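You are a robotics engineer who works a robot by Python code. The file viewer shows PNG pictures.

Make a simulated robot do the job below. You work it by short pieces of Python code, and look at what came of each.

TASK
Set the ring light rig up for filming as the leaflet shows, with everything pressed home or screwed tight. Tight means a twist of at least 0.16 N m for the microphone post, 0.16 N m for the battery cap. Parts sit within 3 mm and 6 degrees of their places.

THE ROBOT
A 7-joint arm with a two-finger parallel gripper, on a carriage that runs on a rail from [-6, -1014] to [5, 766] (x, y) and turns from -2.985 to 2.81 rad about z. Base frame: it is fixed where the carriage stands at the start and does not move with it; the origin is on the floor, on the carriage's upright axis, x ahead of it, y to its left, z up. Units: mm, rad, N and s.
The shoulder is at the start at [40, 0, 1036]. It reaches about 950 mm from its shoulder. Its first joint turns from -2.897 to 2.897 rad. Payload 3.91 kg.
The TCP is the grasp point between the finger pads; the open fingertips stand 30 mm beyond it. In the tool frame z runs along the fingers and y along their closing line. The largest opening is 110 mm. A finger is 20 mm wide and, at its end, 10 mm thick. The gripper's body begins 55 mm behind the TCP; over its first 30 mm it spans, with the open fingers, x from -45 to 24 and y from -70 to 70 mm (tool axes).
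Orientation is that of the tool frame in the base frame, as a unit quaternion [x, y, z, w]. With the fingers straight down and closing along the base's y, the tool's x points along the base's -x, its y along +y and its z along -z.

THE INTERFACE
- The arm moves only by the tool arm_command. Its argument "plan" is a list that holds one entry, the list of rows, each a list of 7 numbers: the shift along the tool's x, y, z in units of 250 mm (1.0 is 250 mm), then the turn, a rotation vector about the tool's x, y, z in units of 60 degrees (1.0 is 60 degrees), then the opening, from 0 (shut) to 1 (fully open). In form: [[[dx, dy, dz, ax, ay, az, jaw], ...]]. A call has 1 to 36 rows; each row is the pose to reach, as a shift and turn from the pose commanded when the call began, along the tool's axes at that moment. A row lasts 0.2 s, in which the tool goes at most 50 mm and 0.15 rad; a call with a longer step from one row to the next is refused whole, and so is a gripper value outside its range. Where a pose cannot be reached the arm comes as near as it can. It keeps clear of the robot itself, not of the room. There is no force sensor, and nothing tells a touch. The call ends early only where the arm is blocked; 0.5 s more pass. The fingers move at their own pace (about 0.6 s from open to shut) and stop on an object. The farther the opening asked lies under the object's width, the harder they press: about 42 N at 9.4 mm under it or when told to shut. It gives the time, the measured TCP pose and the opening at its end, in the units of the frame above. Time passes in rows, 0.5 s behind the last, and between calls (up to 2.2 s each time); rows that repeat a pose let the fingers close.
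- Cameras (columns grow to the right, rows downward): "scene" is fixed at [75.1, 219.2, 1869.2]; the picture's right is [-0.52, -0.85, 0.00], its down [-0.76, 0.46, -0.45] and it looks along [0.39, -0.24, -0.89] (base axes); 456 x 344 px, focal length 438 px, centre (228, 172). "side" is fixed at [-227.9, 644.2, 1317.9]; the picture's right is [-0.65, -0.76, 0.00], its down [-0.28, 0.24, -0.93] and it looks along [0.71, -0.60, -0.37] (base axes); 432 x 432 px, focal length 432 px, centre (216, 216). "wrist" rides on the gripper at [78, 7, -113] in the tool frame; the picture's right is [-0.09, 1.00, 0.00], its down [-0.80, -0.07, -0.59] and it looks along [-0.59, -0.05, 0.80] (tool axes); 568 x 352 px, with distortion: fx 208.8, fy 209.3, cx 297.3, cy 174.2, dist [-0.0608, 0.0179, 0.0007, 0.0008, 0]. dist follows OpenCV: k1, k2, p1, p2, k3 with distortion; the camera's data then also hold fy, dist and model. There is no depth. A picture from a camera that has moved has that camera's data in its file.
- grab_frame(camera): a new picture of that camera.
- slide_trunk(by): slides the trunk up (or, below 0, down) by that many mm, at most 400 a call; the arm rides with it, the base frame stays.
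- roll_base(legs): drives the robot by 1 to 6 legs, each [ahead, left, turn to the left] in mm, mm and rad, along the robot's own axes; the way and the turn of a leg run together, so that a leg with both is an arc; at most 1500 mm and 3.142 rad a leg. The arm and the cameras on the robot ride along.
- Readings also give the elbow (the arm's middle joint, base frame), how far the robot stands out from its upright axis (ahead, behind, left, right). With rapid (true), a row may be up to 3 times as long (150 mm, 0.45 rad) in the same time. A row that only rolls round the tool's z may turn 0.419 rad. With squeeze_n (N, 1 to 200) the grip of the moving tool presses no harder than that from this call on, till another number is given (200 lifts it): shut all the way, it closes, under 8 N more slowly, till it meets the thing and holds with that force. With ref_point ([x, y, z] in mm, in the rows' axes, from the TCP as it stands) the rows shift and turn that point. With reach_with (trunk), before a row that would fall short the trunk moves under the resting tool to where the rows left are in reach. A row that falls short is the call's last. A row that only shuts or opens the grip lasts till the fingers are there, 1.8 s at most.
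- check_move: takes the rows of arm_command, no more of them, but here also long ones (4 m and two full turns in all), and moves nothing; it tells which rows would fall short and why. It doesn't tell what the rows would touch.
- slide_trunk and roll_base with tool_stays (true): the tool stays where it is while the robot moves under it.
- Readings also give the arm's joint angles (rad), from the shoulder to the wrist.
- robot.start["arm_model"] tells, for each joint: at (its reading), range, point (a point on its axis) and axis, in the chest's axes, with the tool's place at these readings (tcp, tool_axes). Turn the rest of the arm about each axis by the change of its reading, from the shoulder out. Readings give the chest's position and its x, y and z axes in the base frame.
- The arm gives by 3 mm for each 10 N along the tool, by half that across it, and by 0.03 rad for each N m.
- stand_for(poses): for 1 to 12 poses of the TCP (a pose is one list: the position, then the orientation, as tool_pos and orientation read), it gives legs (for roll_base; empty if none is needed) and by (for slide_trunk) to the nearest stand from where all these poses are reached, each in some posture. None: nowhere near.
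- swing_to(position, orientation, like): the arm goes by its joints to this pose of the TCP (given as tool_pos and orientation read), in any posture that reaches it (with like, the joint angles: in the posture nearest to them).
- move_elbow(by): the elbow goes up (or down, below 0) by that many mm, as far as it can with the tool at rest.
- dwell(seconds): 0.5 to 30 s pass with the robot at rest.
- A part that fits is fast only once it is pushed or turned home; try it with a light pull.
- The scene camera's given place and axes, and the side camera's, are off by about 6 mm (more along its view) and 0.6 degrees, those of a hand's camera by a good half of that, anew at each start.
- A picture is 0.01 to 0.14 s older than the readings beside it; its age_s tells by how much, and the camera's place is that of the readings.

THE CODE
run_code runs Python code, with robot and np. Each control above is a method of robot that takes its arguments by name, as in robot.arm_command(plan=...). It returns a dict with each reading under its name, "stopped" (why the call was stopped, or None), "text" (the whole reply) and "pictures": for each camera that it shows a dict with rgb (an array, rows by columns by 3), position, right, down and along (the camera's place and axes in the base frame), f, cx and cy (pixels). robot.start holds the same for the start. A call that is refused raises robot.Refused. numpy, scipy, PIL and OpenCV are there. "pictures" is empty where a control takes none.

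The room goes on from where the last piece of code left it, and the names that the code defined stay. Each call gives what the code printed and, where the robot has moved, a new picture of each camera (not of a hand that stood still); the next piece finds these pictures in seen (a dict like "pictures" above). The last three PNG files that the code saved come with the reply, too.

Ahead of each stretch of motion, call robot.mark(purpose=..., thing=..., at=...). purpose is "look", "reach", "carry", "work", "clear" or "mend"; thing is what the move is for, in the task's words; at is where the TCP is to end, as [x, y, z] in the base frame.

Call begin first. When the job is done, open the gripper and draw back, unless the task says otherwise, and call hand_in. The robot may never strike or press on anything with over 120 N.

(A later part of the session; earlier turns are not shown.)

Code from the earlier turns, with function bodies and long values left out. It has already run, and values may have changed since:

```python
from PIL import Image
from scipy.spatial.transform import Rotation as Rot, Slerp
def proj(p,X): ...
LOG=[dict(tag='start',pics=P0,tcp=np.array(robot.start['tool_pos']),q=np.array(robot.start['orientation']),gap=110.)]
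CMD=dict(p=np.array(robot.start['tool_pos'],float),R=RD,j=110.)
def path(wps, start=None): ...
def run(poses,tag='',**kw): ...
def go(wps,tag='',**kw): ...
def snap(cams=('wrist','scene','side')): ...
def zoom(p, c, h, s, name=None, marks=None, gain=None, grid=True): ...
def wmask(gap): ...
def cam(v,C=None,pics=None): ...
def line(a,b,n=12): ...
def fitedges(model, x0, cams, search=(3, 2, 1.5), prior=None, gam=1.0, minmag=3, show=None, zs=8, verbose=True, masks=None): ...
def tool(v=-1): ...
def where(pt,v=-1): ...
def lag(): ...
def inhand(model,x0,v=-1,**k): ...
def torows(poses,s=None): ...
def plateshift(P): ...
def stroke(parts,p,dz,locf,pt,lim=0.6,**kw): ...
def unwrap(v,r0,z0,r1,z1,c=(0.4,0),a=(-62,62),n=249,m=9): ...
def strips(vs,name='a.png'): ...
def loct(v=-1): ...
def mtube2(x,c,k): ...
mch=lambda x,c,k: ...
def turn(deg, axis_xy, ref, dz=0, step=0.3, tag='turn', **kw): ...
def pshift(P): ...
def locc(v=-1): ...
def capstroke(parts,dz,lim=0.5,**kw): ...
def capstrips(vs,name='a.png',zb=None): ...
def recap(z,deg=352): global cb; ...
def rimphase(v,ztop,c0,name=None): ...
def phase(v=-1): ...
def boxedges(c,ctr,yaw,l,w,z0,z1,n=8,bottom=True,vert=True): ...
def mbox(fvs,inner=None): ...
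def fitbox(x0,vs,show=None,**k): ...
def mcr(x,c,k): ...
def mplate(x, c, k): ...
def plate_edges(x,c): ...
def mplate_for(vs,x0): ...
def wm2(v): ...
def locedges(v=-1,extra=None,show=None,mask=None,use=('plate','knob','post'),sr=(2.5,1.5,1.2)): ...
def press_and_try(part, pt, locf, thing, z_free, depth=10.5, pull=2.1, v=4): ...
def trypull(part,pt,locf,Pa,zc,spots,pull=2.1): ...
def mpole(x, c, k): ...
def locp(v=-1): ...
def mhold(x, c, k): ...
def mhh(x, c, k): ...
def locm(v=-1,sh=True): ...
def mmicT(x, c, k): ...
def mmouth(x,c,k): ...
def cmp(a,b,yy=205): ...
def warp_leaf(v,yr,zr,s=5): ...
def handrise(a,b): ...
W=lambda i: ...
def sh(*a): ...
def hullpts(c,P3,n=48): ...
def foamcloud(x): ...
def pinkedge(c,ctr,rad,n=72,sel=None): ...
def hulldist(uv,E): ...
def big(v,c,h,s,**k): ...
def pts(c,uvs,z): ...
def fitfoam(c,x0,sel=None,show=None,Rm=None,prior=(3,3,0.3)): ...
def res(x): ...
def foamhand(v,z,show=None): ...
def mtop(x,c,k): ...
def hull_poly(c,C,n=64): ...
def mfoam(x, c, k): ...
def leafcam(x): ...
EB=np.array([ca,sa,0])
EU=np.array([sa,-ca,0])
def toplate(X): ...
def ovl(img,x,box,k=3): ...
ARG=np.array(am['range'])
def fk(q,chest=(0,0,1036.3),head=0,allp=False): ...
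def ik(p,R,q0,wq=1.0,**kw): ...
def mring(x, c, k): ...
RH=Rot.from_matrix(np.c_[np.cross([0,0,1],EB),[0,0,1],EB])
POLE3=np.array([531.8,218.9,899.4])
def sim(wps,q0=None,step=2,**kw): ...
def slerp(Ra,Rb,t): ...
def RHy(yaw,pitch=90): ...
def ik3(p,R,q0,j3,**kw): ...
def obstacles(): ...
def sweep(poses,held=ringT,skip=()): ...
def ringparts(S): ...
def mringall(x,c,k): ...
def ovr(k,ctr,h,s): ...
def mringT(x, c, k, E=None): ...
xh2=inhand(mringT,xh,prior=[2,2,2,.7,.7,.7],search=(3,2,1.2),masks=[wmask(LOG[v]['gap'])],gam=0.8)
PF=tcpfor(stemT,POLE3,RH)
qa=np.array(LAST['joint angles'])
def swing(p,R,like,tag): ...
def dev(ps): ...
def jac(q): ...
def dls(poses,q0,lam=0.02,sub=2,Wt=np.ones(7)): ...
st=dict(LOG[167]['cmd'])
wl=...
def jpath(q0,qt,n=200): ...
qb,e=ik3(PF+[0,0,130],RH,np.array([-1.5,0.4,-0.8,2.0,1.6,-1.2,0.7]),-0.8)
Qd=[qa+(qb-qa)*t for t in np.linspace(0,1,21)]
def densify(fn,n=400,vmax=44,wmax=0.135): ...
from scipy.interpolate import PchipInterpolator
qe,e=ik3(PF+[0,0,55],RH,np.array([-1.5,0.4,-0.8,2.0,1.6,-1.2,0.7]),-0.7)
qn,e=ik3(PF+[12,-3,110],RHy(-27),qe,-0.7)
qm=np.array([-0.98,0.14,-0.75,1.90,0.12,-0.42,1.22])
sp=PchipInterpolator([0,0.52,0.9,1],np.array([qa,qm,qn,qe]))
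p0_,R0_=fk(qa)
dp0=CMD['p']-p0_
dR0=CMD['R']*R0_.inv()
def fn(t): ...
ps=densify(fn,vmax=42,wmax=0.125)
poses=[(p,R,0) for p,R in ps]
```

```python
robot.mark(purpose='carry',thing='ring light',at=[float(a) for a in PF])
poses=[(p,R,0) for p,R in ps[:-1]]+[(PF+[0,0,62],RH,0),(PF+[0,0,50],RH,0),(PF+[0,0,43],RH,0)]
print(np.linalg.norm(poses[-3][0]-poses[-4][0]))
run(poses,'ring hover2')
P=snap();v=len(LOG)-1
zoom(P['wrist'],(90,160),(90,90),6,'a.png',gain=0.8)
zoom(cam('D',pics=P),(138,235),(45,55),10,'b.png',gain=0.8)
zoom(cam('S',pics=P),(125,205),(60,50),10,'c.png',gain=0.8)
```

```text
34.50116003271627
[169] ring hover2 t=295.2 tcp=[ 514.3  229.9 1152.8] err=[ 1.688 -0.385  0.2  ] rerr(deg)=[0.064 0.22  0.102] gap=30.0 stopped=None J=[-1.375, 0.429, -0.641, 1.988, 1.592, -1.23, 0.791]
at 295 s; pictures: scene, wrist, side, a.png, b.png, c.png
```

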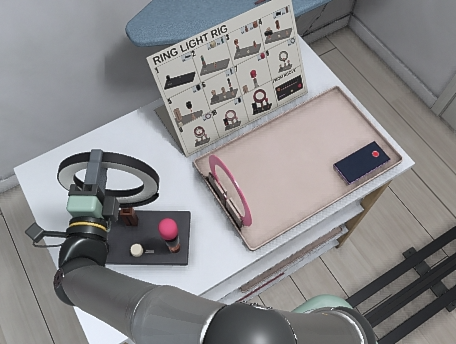

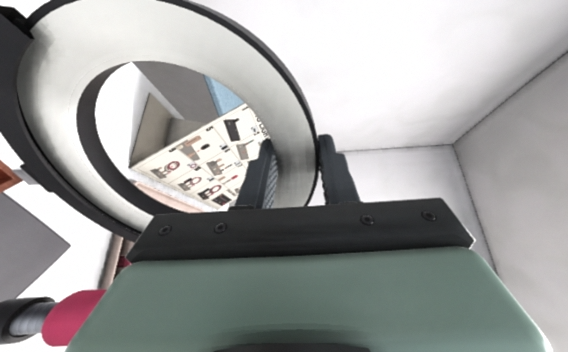

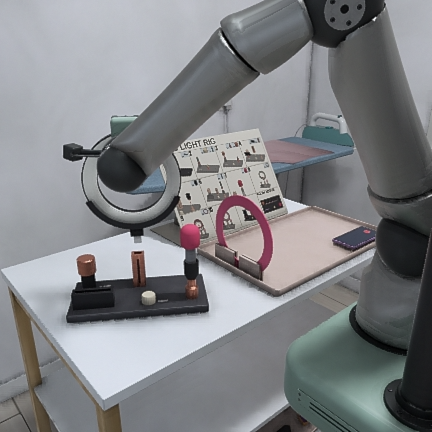

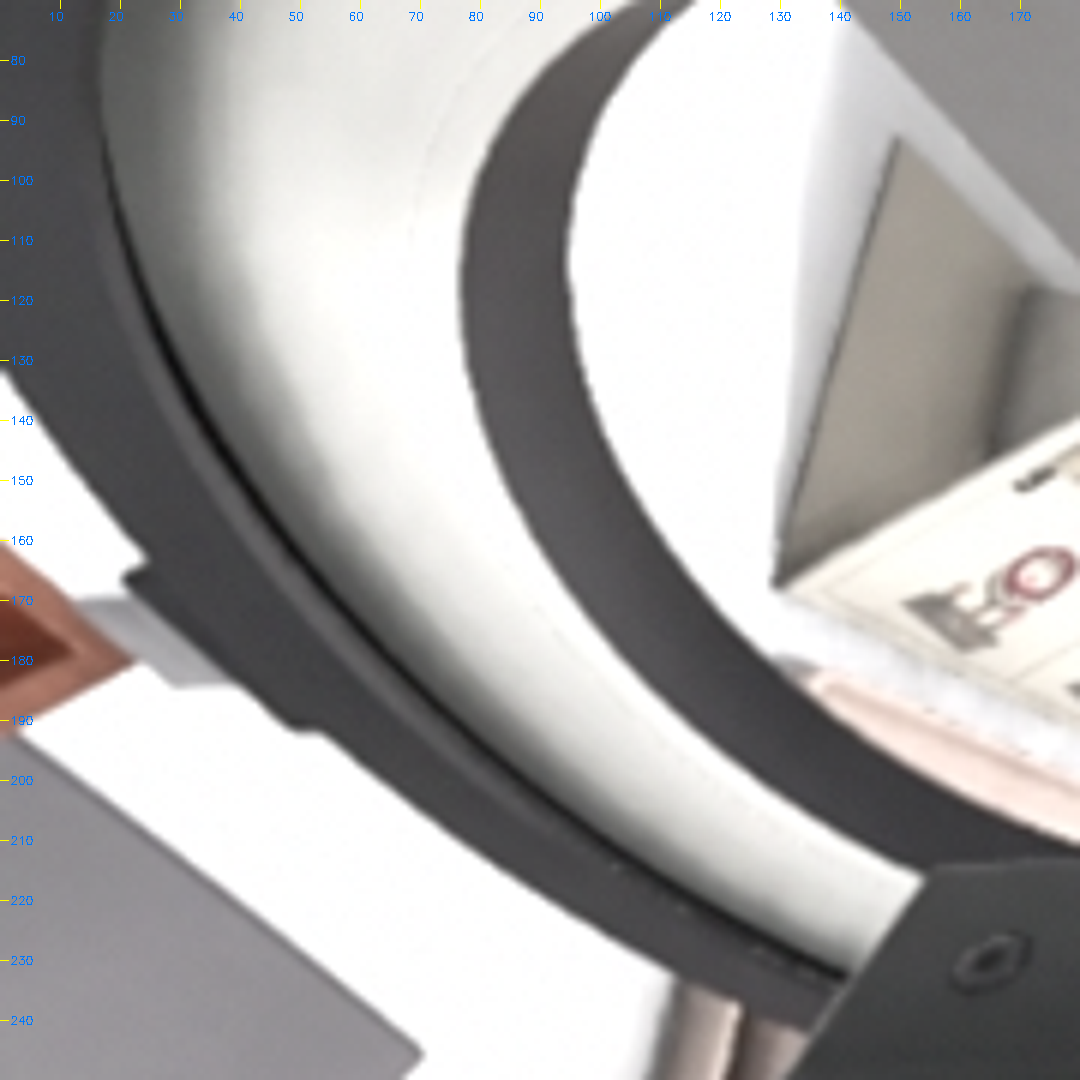

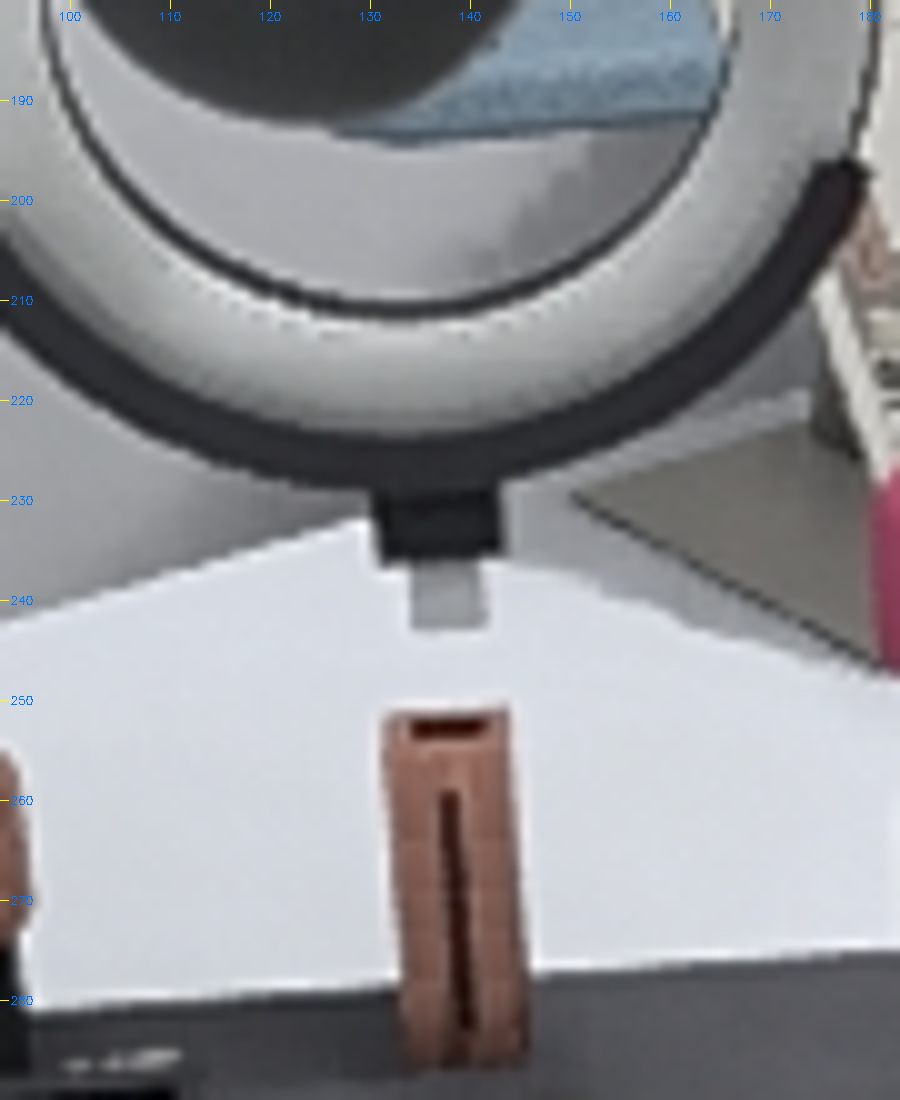

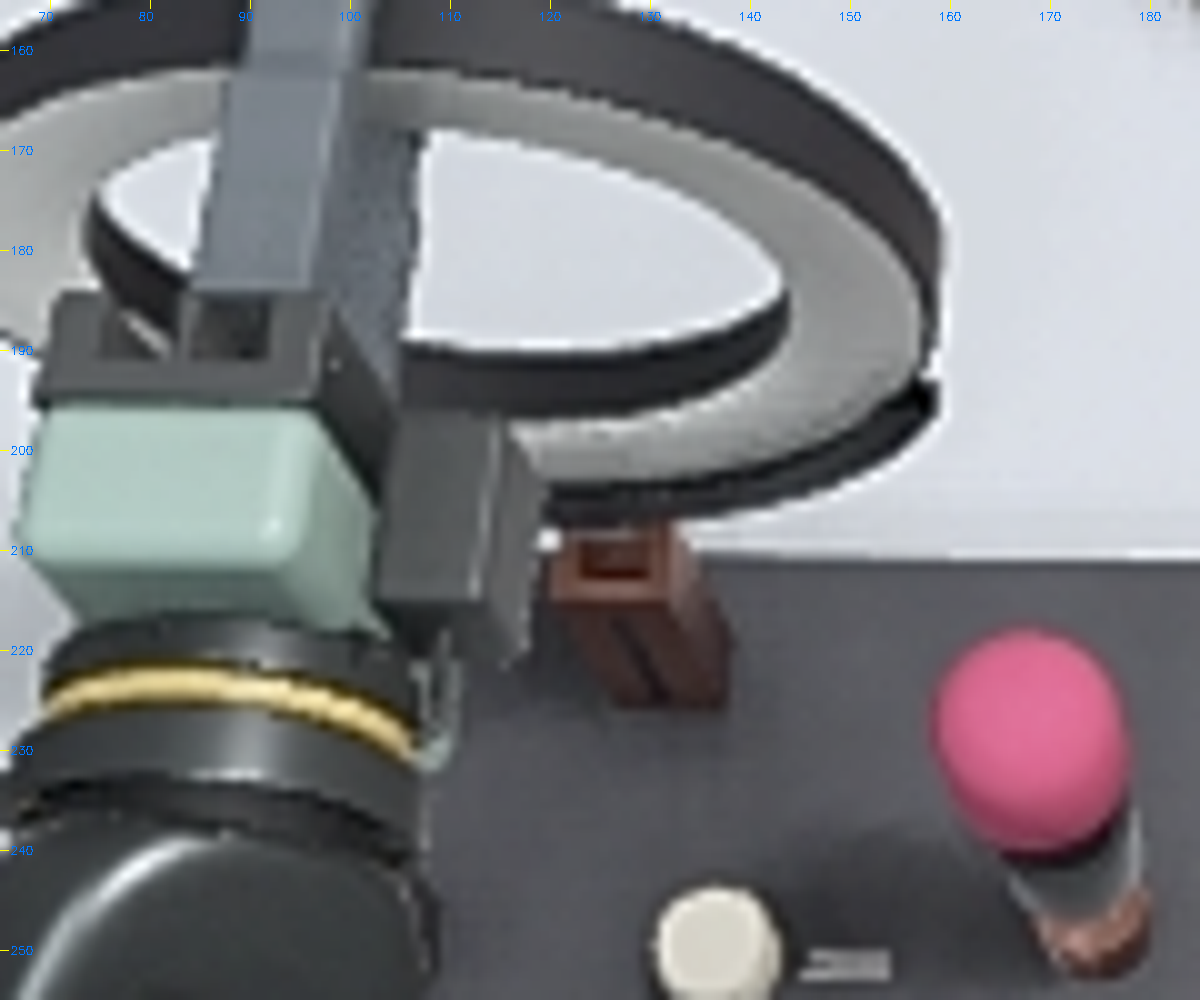

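```python
EZ=np.array([0,0,1.])
def pl(o,u,w,z): return np.array(o,float)+u*EU+w*EB+z*EZ
def L3(o,a,b,n=6): return line(pl(o,*a),pl(o,*b),n)
PW,PTH,SW_,STH=7.3,4.8,13.3,9.9
def plugedges(o,kind):  # o: centre of the plug's tip
    if kind=='w': return [L3(o,(-5,-PTH,0),(5,-PTH,0),8),L3(o,(PW,-PTH,2),(PW,-PTH,8)),L3(o,(-PW,-PTH,3),(-PW,-PTH,8),4),L3(o,(-6,-STH,18),(10,-STH,18),8),L3(o,(SW_,-STH,19.5),(SW_,-STH,21.5),3)]
    return [L3(o,(-4,-PTH,0),(4,-PTH,0)),L3(o,(PW,-PTH,3),(PW,-PTH,11)),L3(o,(-PW,0,3),(-PW,0,11)),L3(o,(-10,-STH,18),(10,-STH,18),8),L3(o,(SW_,-STH,21),(SW_,-STH,28)),L3(o,(-SW_,0,20),(-SW_,0,24),4)]
def poleedges(o,kind,gap):
    if kind=='w':
        E=[L3(o,(13.7,-8,0),(13.7,(8 if gap>15 else 0),0),8),L3(o,(8,-4,0),(8,3 if gap>15 else -1,0),5)]
        if gap>15: E+=[L3(o,(-11,10.15,0),(-2,10.15,0),6),L3(o,(-3,5.2,0),(6,5.2,0),6)]
        else: E+=[L3(o,(-2,-5.2,0),(6,-5.2,0),6),L3(o,(5,-10.15,0),(12,-10.15,0),6)]
        return E
    E=[L3(o,(13.7,-10.15,-4),(13.7,-10.15,-40),10),L3(o,(-13.7,10.15,-4),(-13.7,10.15,-40),10),L3(o,(-5,-5.2,0),(5,-5.2,0))]
    if gap>15: E+=[L3(o,(-10,10.15,0),(10,10.15,0),8),L3(o,(-5,5.2,0),(5,5.2,0))]
    return E
def imgshift(c,E,sr=(2.5,1.5,1.0),gam=0.8):
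    # 2-D shift (px) that puts the model edges on the picture's edges
    X=np.vstack(E).mean(0);d=np.linalg.norm(X-c['position']);r=(X-c['position'])/d
    a=np.cross(r,c['down']);a/=np.linalg.norm(a);b=np.cross(r,a)
    x=fitedges(lambda x,c,k:[e+x[0]*a+x[1]*b for e in E],[0,0],[c],search=sr,prior=[5,5],verbose=False,gam=gam)
    return x[0]*a+x[1]*b,np.array([a,b])
tipT=np.array([0.7,-228.2,22.3])
def plugoff(v=-1,show='a.png'):
    if v<0:v+=len(LOG)
    tip=where(tipT,v);gap=tip[2]-POLE3[2];A=[];B=[];t=[]
    for kind,c,sg in(('w',cam(v),0.3),('s',cam('D',pics=LOG[v]['pics']),0.4)):
        Ep,Eo=plugedges(tip,kind),poleedges(POLE3,kind,gap)
        dp,M=imgshift(c,Ep);do,M2=imgshift(c,Eo);print(kind,'plug',M@dp,'pole',M2@do)
        A.append(M/sg);B.append(M@(dp-do)/sg)
        ctr=proj(c,(tip+POLE3)/2+[0,0,4]);ctr=(30,178) if kind=='w' else ctr
        t.append(zoom(c,ctr,30 if kind=='w' else 20,12 if kind=='w' else 18,gain=0.8,marks=[np.vstack([proj(c,e+dp) for e in Ep]),np.vstack([proj(c,e+do) for e in Eo])]))
    A.append(np.eye(3)/1.5);B.append(np.zeros(3));d=np.linalg.lstsq(np.vstack(A),np.concatenate(B),rcond=None)[0]
    off=tip+d-POLE3;r=np.array([off@EU,off@EB,off[2]]);k=tip-POLE3
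    print('by readings (right,back,up)',np.array([k@EU,k@EB,k[2]]),'by pictures',r,'turn',(tool(v)[1]*RH.inv()).as_rotvec(degrees=True)@np.array([EU,EB,EZ]).T)
    Image.fromarray(np.hstack(t)).save(show);return r
RH_EDGES=[('wi',115,200),('wi',-40,50),('wo',-55,60),('lo',150,166),('pe',),('ps',1,1,134),('ps',-1,1,136),('se',-8,8)]
xh3=inhand(mringT,xh2,prior=[2,2,2,.7,.7,.7],search=(3,2,1.2),masks=[wmask(30)],gam=0.8)
r=plugoff()
```

```text
fit [  0.733 -84.953  21.793  -0.459   0.224  -0.282] sd [0.066 0.086 0.15  0.073 0.164 0.091] n [70] med px 0.13
w plug [-0.71  -0.298] pole [-0.369  1.086]
s plug [-1.704  0.45 ] pole [-0.035  0.126]
by readings (right,back,up) [ 0.781  1.247 25.287] by pictures [ 2.17   0.678 25.573] turn [-0.214 -0.115  0.156]
at 295 s; pictures: a.png
```

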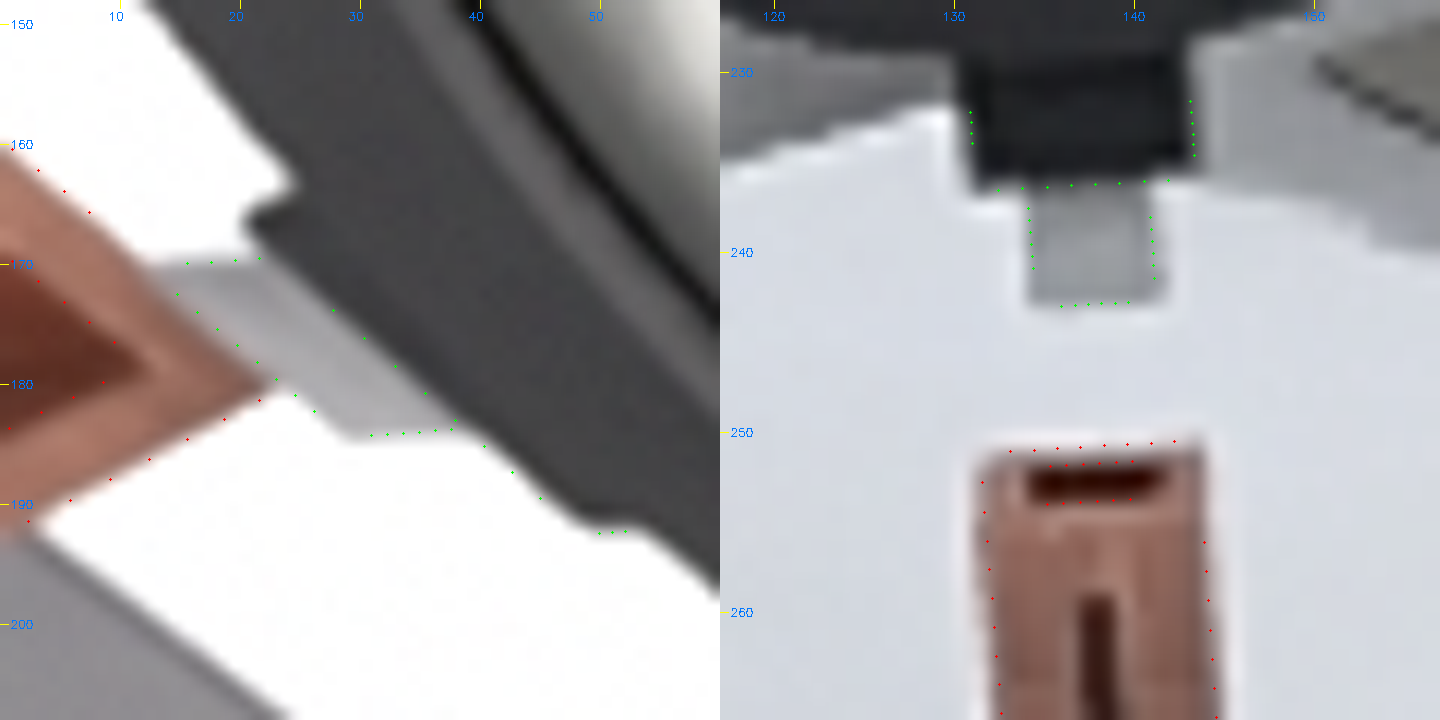

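```python
t=CMD['p']-1.5*EU+0.2*EB+[0,0,-21.3]
go([dict(p=t+[0,0,6],v=8,b=2),dict(p=t,v=3,hold=1)],'plug mouth')
P=snap();r=plugoff()
```

```text
[170] plug mouth t=296.5 tcp=[ 514.9  231.6 1131.9] err=[1.313 0.157 0.6  ] rerr(deg)=[0.064 0.22  0.102] gap=30.0 stopped=None J=[-1.363, 0.471, -0.628, 1.998, 1.593, -1.222, 0.843]
w plug [-0.2   -0.115] pole [-0.14   0.367]
s plug [-1.222 -0.079] pole [-0.046  3.279]
by readings (right,back,up) [-0.688  0.382  4.213] by pictures [0.606 1.72  0.674] turn [-0.23  -0.187  0.172]
at 297 s; pictures: scene, wrist, side, a.png
```

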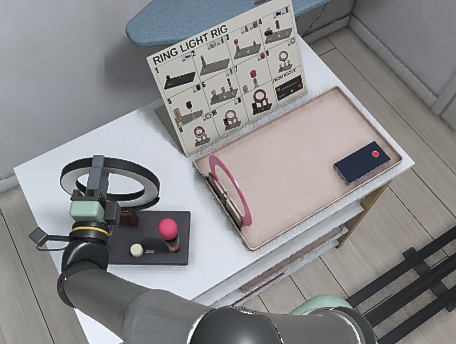

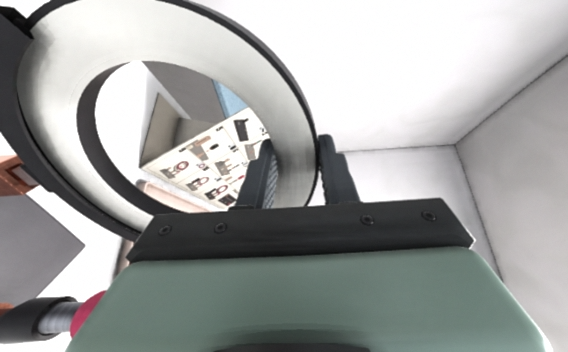

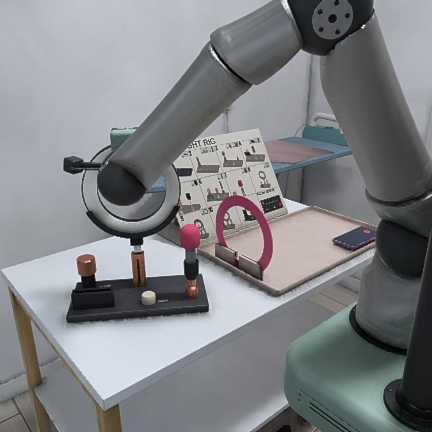

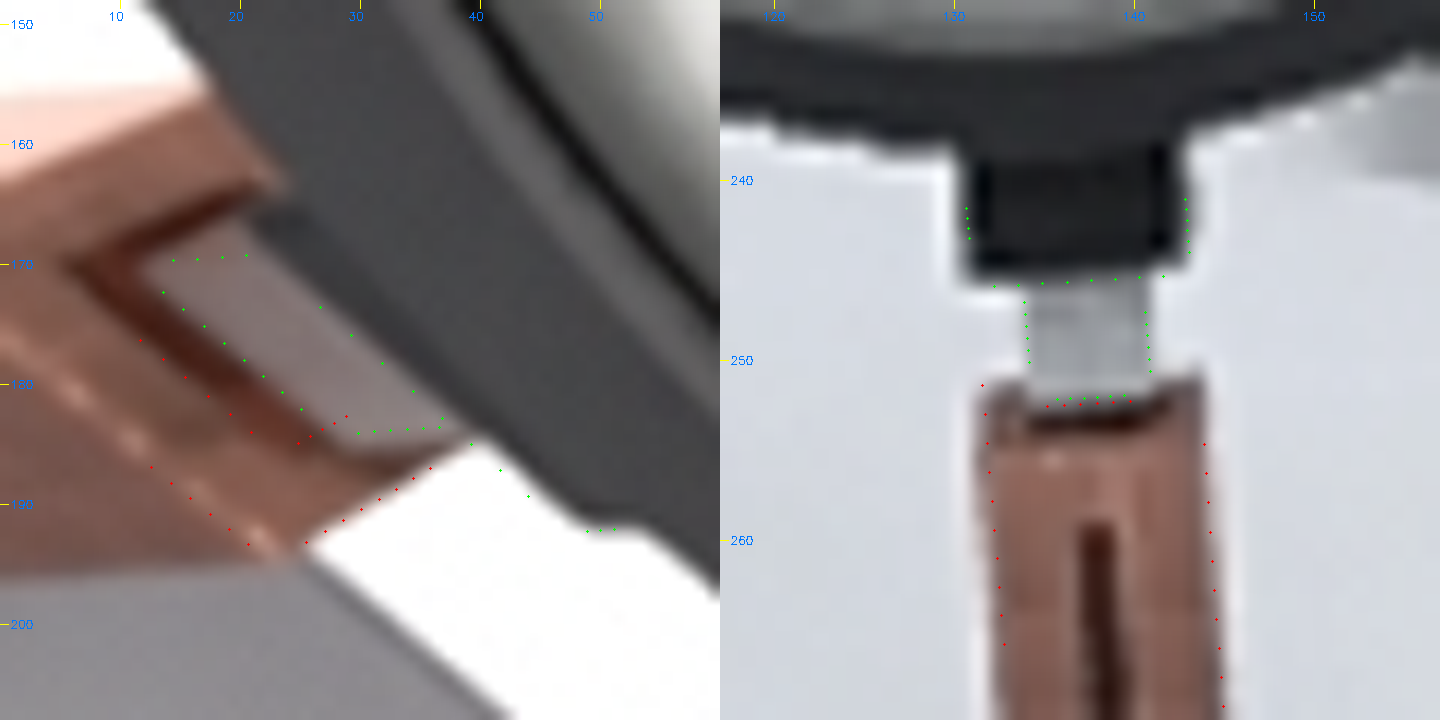

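```python
def poleedges(o,kind,gap):
    return [L3(o,(13.7,-8,0),(13.7,1,0),8),L3(o,(-8,-3,0),(-8,3,0),5),L3(o,(-6,-5.2,0),(3,-5.2,0),8),L3(o,(-13.7,-8,0),(-13.7,6,0),8),L3(o,(13.7,-10.15,-3),(13.7,-10.15,-25),8)]
c169=cam(169);tip169=where(tipT,169);dpw,Mw=imgshift(c169,plugedges(tip169,'w'));dpT=tool(169)[1].inv().apply(dpw)
def plugoff(v=-1,show='a.png'):
    if v<0:v+=len(LOG)
    tip=where(tipT,v);gap=tip[2]-POLE3[2];A=[];B=[];t=[]
    for kind,c,sg in(('w',cam(v),0.3),('s',cam('D',pics=LOG[v]['pics']),0.4)):
        Ep,Eo=plugedges(tip,kind),poleedges(POLE3,kind,gap)
        if kind=='w': do,M=imgshift(c,Eo);dp=tool(v)[1].apply(dpT)
        else:
            dp,M=imgshift(c,Ep[3:] if gap<3 else Ep);do=np.array([-0.035,0.126])@M
        print(kind,'plug',M@dp,'pole',M@do)
        A.append(M/sg);B.append(M@(dp-do)/sg)
        ctr=proj(c,(tip+POLE3)/2+[0,0,4]);ctr=(30,178) if kind=='w' else ctr
        t.append(zoom(c,ctr,30 if kind=='w' else 20,12 if kind=='w' else 18,gain=0.8,marks=[np.vstack([proj(c,e+dp) for e in Ep]),np.vstack([proj(c,e+do) for e in Eo])]))
    A.append(np.eye(3)/1.5);B.append(np.zeros(3));d=np.linalg.lstsq(np.vstack(A),np.concatenate(B),rcond=None)[0]
    off=tip+d-POLE3;r=np.array([off@EU,off@EB,off[2]]);k=tip-POLE3
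    print('by readings (right,back,up)',np.array([k@EU,k@EB,k[2]]),'by pictures',r,'turn',(tool(v)[1]*RH.inv()).as_rotvec(degrees=True)@np.array([EU,EB,EZ]).T)
    Image.fromarray(np.hstack(t)).save(show);return r
r=plugoff()
xh4=inhand(mringT,xh3,prior=[2,2,2,.7,.7,.7],search=(2,1.2),masks=[wmask(30)],gam=0.8);print(sh(W(169),W(170),(85,120),(12,25)),sh(W(169),W(170),(55,160),(16,16)))
```

```text
w plug [-0.71  -0.298] pole [-0.239  0.406]
s plug [-1.222 -0.079] pole [-0.035  0.126]
by readings (right,back,up) [-0.688  0.382  4.213] by pictures [0.346 0.575 3.848] turn [-0.23  -0.187  0.172]
fit [  0.751 -84.976  21.902  -0.396   0.276  -0.663] sd [0.065 0.09  0.16  0.072 0.169 0.075] n [61] med px 0.09
[ 0.006 -0.013  1.   ] [0.208 0.248 1.   ]
at 297 s; pictures: a.png
```

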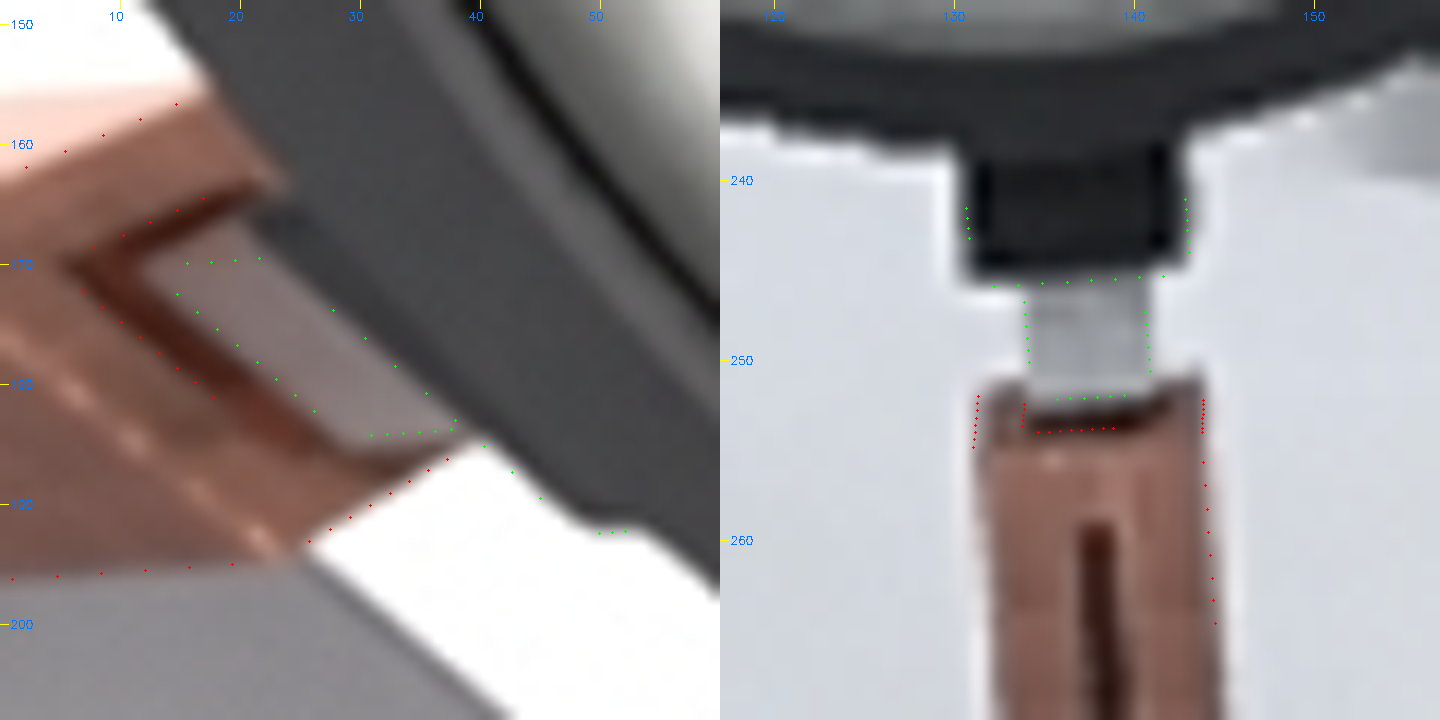

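```python
t=CMD['p']-0.4*EU-0.3*EB
go([dict(p=t+[0,0,-2],v=2),dict(p=t+[0,0,-9],v=2.4)],'plug in')
P=snap();r=plugoff()
```

```text
[171] plug in t=298.0 tcp=[ 514.8  231.7 1121.1] err=[ 1.252 -0.241 -1.2  ] rerr(deg)=[-0.181 -0.007  0.251] gap=30.0 stopped=None J=[-1.36, 0.494, -0.621, 2.005, 1.593, -1.225, 0.869]
w plug [-0.71  -0.298] pole [0.041 0.459]
s plug [-0.779  1.041] pole [-0.035  0.126]
by readings (right,back,up) [-1.185  0.625 -6.559] by pictures [-0.397  0.379 -5.596] turn [ 0.074 -0.133  0.185]
at 298 s; pictures: scene, wrist, side, a.png
```

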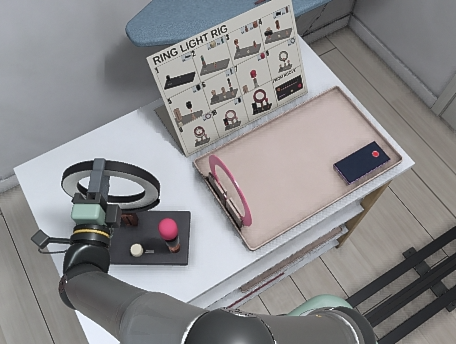

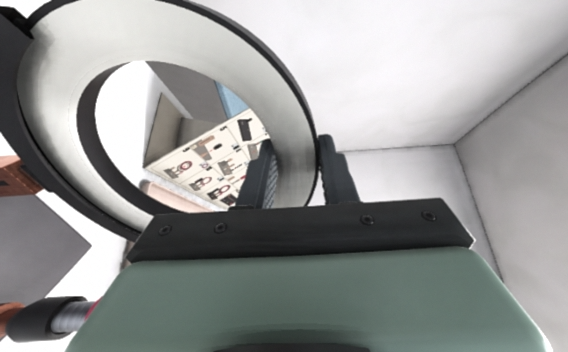

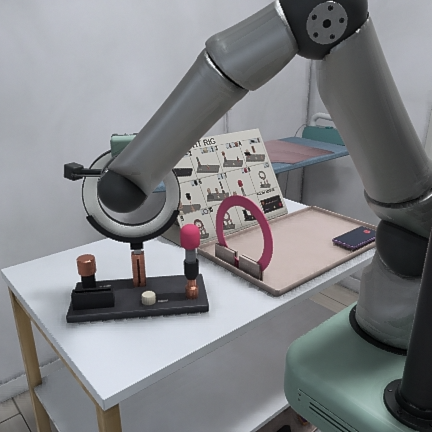

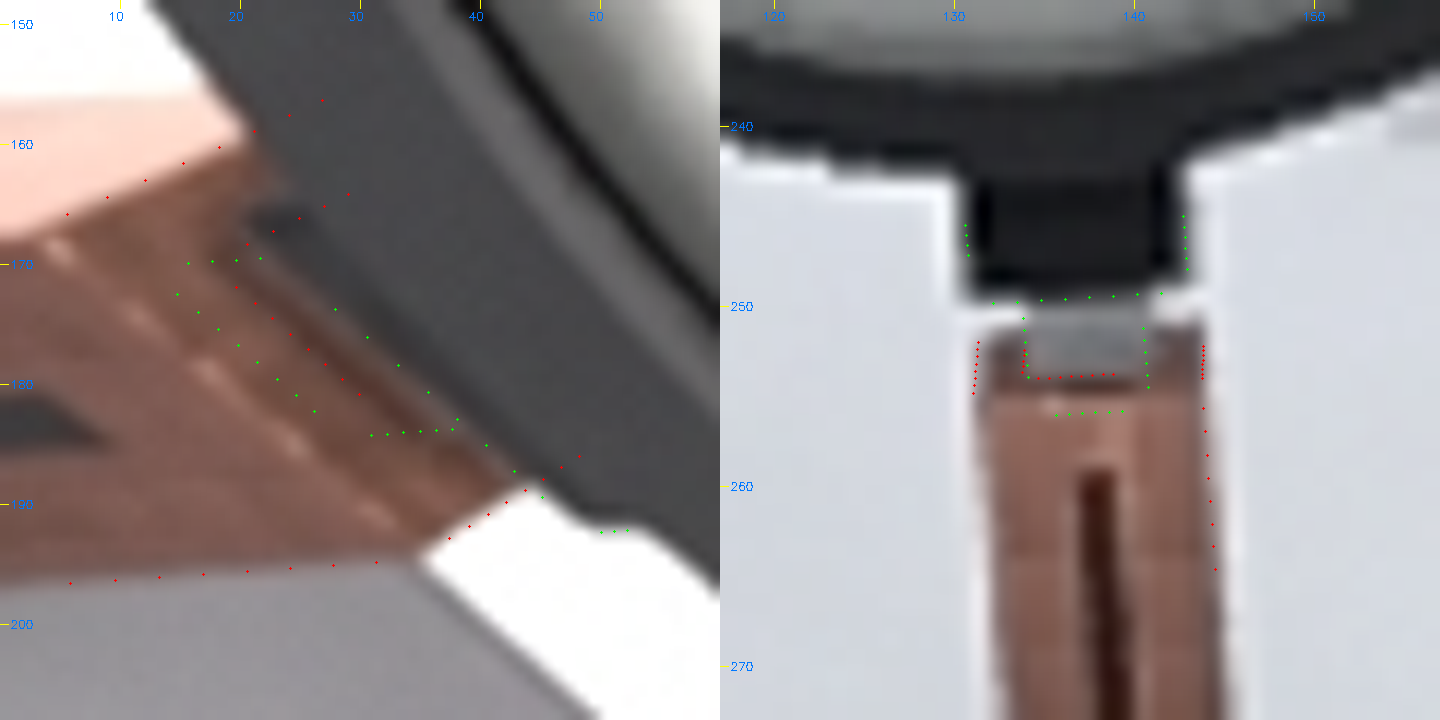

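```python
robot.mark(purpose='work',thing='ring light',at=[float(a) for a in PF])
go([dict(p=[*CMD['p'][:2],1111],v=4,b=1),dict(p=[*CMD['p'][:2],1101.6],v=3.2,hold=1)],'ring press')
Pa=snap();v=len(LOG)-1
print('tip',toplate(where(tipT))-toplate(POLE3),(tool(v)[1]*RH.inv()).as_rotvec(degrees=True)@np.array([EU,EB,EZ]).T,'in hand',sh(W(171),W(v),(85,120),(12,25)))
Image.fromarray(np.hstack([zoom(Pa['wrist'],(30,178),30,12,gain=0.8),zoom(cam('D',pics=Pa),(138,250),20,18,gain=0.8)])).save('a.png')
```

```text
[172] ring press t=299.4 tcp=[ 512.9  230.5 1109.7] err=[-0.648 -1.441  8.1  ] rerr(deg)=[ 0.383 -0.529  0.141] gap=30.0 stopped=None J=[-1.37, 0.529, -0.641, 2.014, 1.599, -1.206, 0.915]
tip [[ -2.18    1.196 -17.54 ]] [0.209 0.503 0.134] in hand [-0.056  0.161  0.997]
at 299 s; pictures: scene, wrist, side, a.png
```

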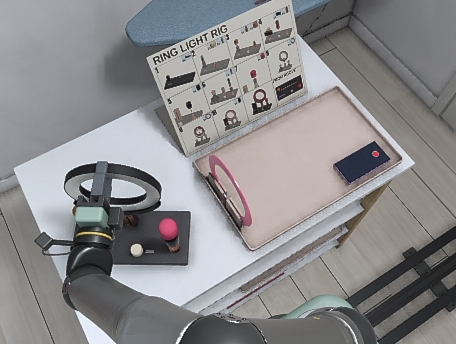

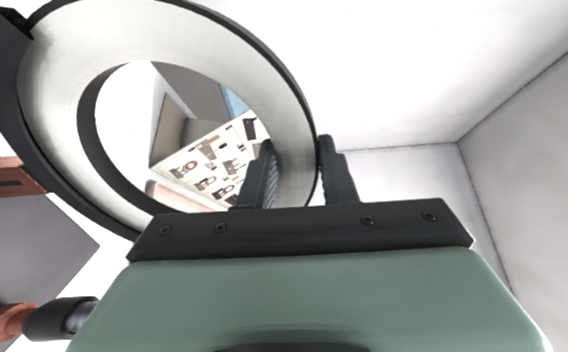

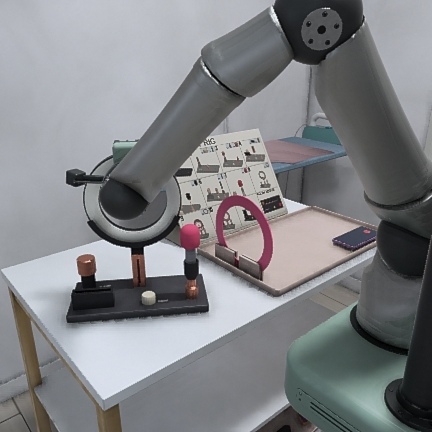

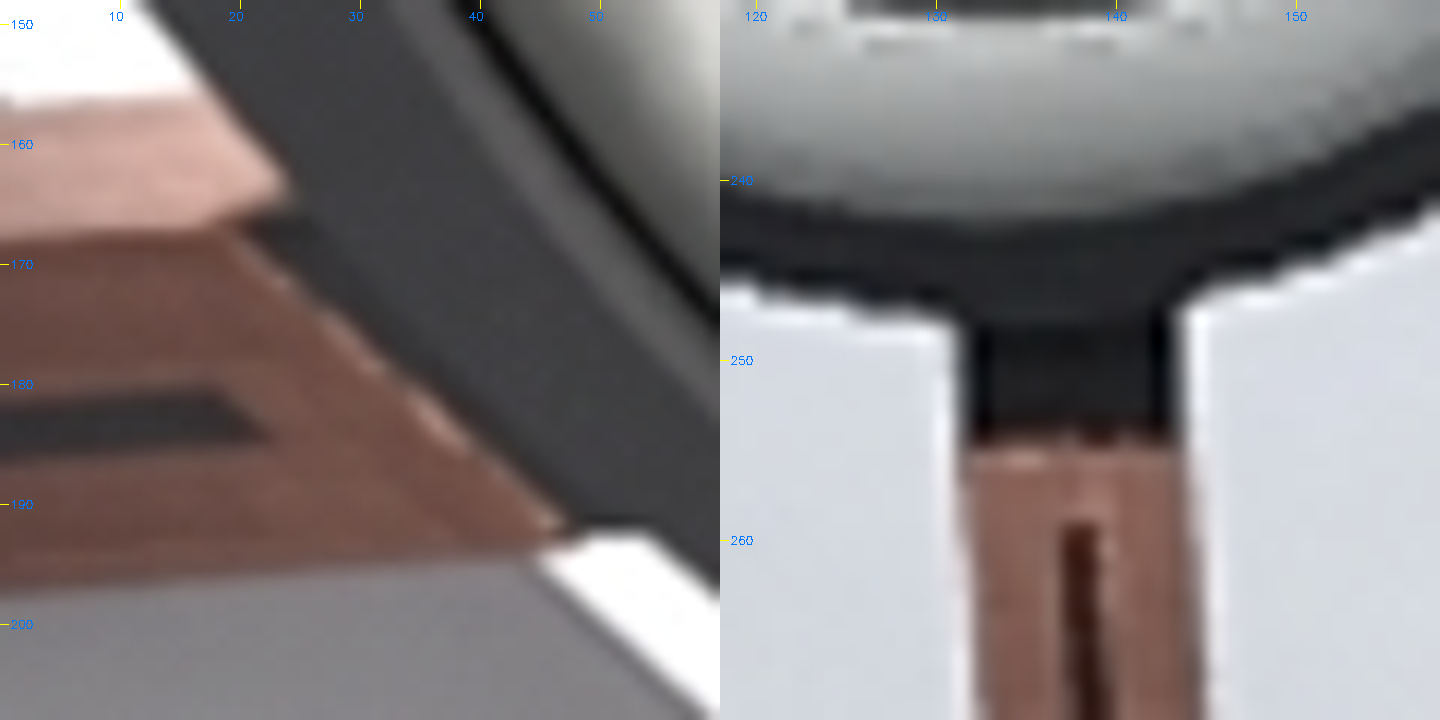

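```python
zc=tool()[0][2];print(zc)
go([dict(p=[*CMD['p'][:2],zc-0.5],v=4,b=0.5),dict(p=[*CMD['p'][:2],zc+1.9],v=2.4)],'ring pull')
P=snap();v=len(LOG)-1
print('side: ring bottom',sh(Pa['side'],P['side'],(136,238),(22,11)),'pole',sh(Pa['side'],P['side'],(138,270),(12,12)),'wrist: pole',sh(Pa['wrist'],P['wrist'],(20,189),(12,11)),'in hand',sh(Pa['wrist'],P['wrist'],(85,120),(12,25)),lag())
Image.fromarray(np.hstack([zoom(P['wrist'],(30,178),30,12,gain=0.8),zoom(cam('D',pics=P),(138,250),20,18,gain=0.8)])).save('a.png')
```

```text
1109.9622294512023
[173] ring pull t=300.1 tcp=[ 512.8  230.  1109.6] err=[-0.748 -1.941 -2.262] rerr(deg)=[ 0.266 -0.316  0.07 ] gap=30.0 stopped=None J=[-1.372, 0.524, -0.641, 2.014, 1.6, -1.208, 0.909]
side: ring bottom [-0.076 -0.034  0.999] pole [-0.009 -0.009  1.   ] wrist: pole [-0.053  0.171  0.998] in hand [-0.197  0.202  0.997] [-0.748 -1.941 -2.262]
at 300 s; pictures: scene, wrist, side, a.png
```

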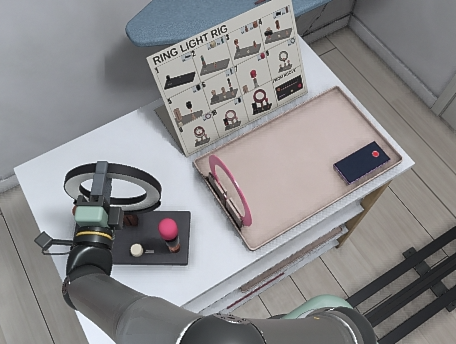

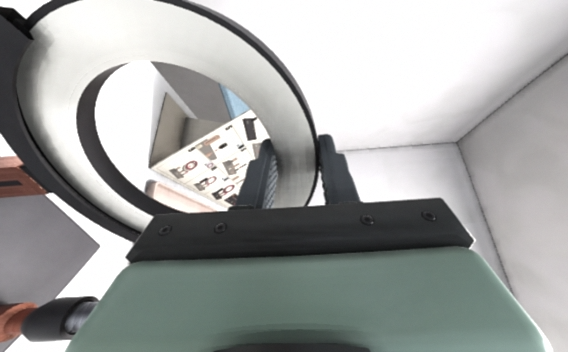

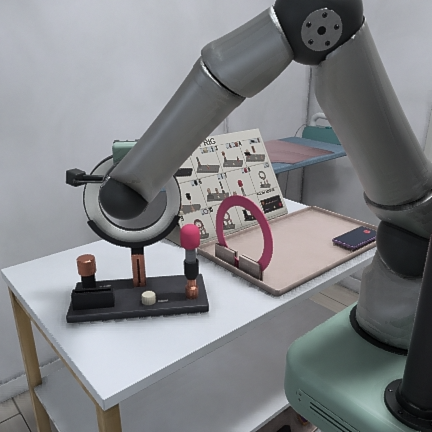

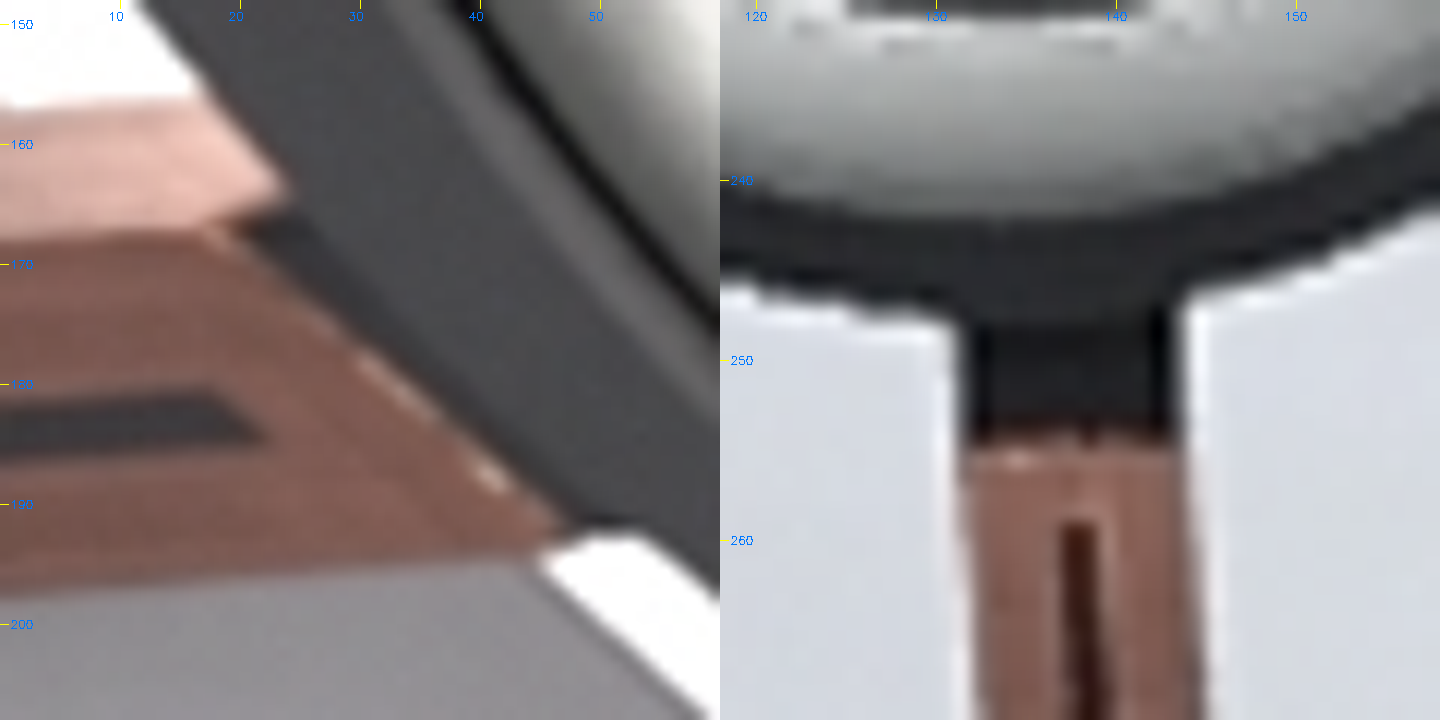

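```python
Image.fromarray(zoom(cam(159),(150,135),(75,90),7,gain=0.9)).save('a.png')
Image.fromarray(np.hstack([zoom(cam(165),(110,32),(25,22),14,gain=0.6),zoom(cam(117),(412,177),(25,22),14,gain=0.6)])).save('b.png')
Image.fromarray(np.hstack([zoom(cam(168),(30,30),(30,30),12,gain=0.5),zoom(cam(165),(200,205),(30,30),12,gain=0.6)])).save('c.png')
```

```text
at 300 s; pictures: a.png, b.png, c.png
```

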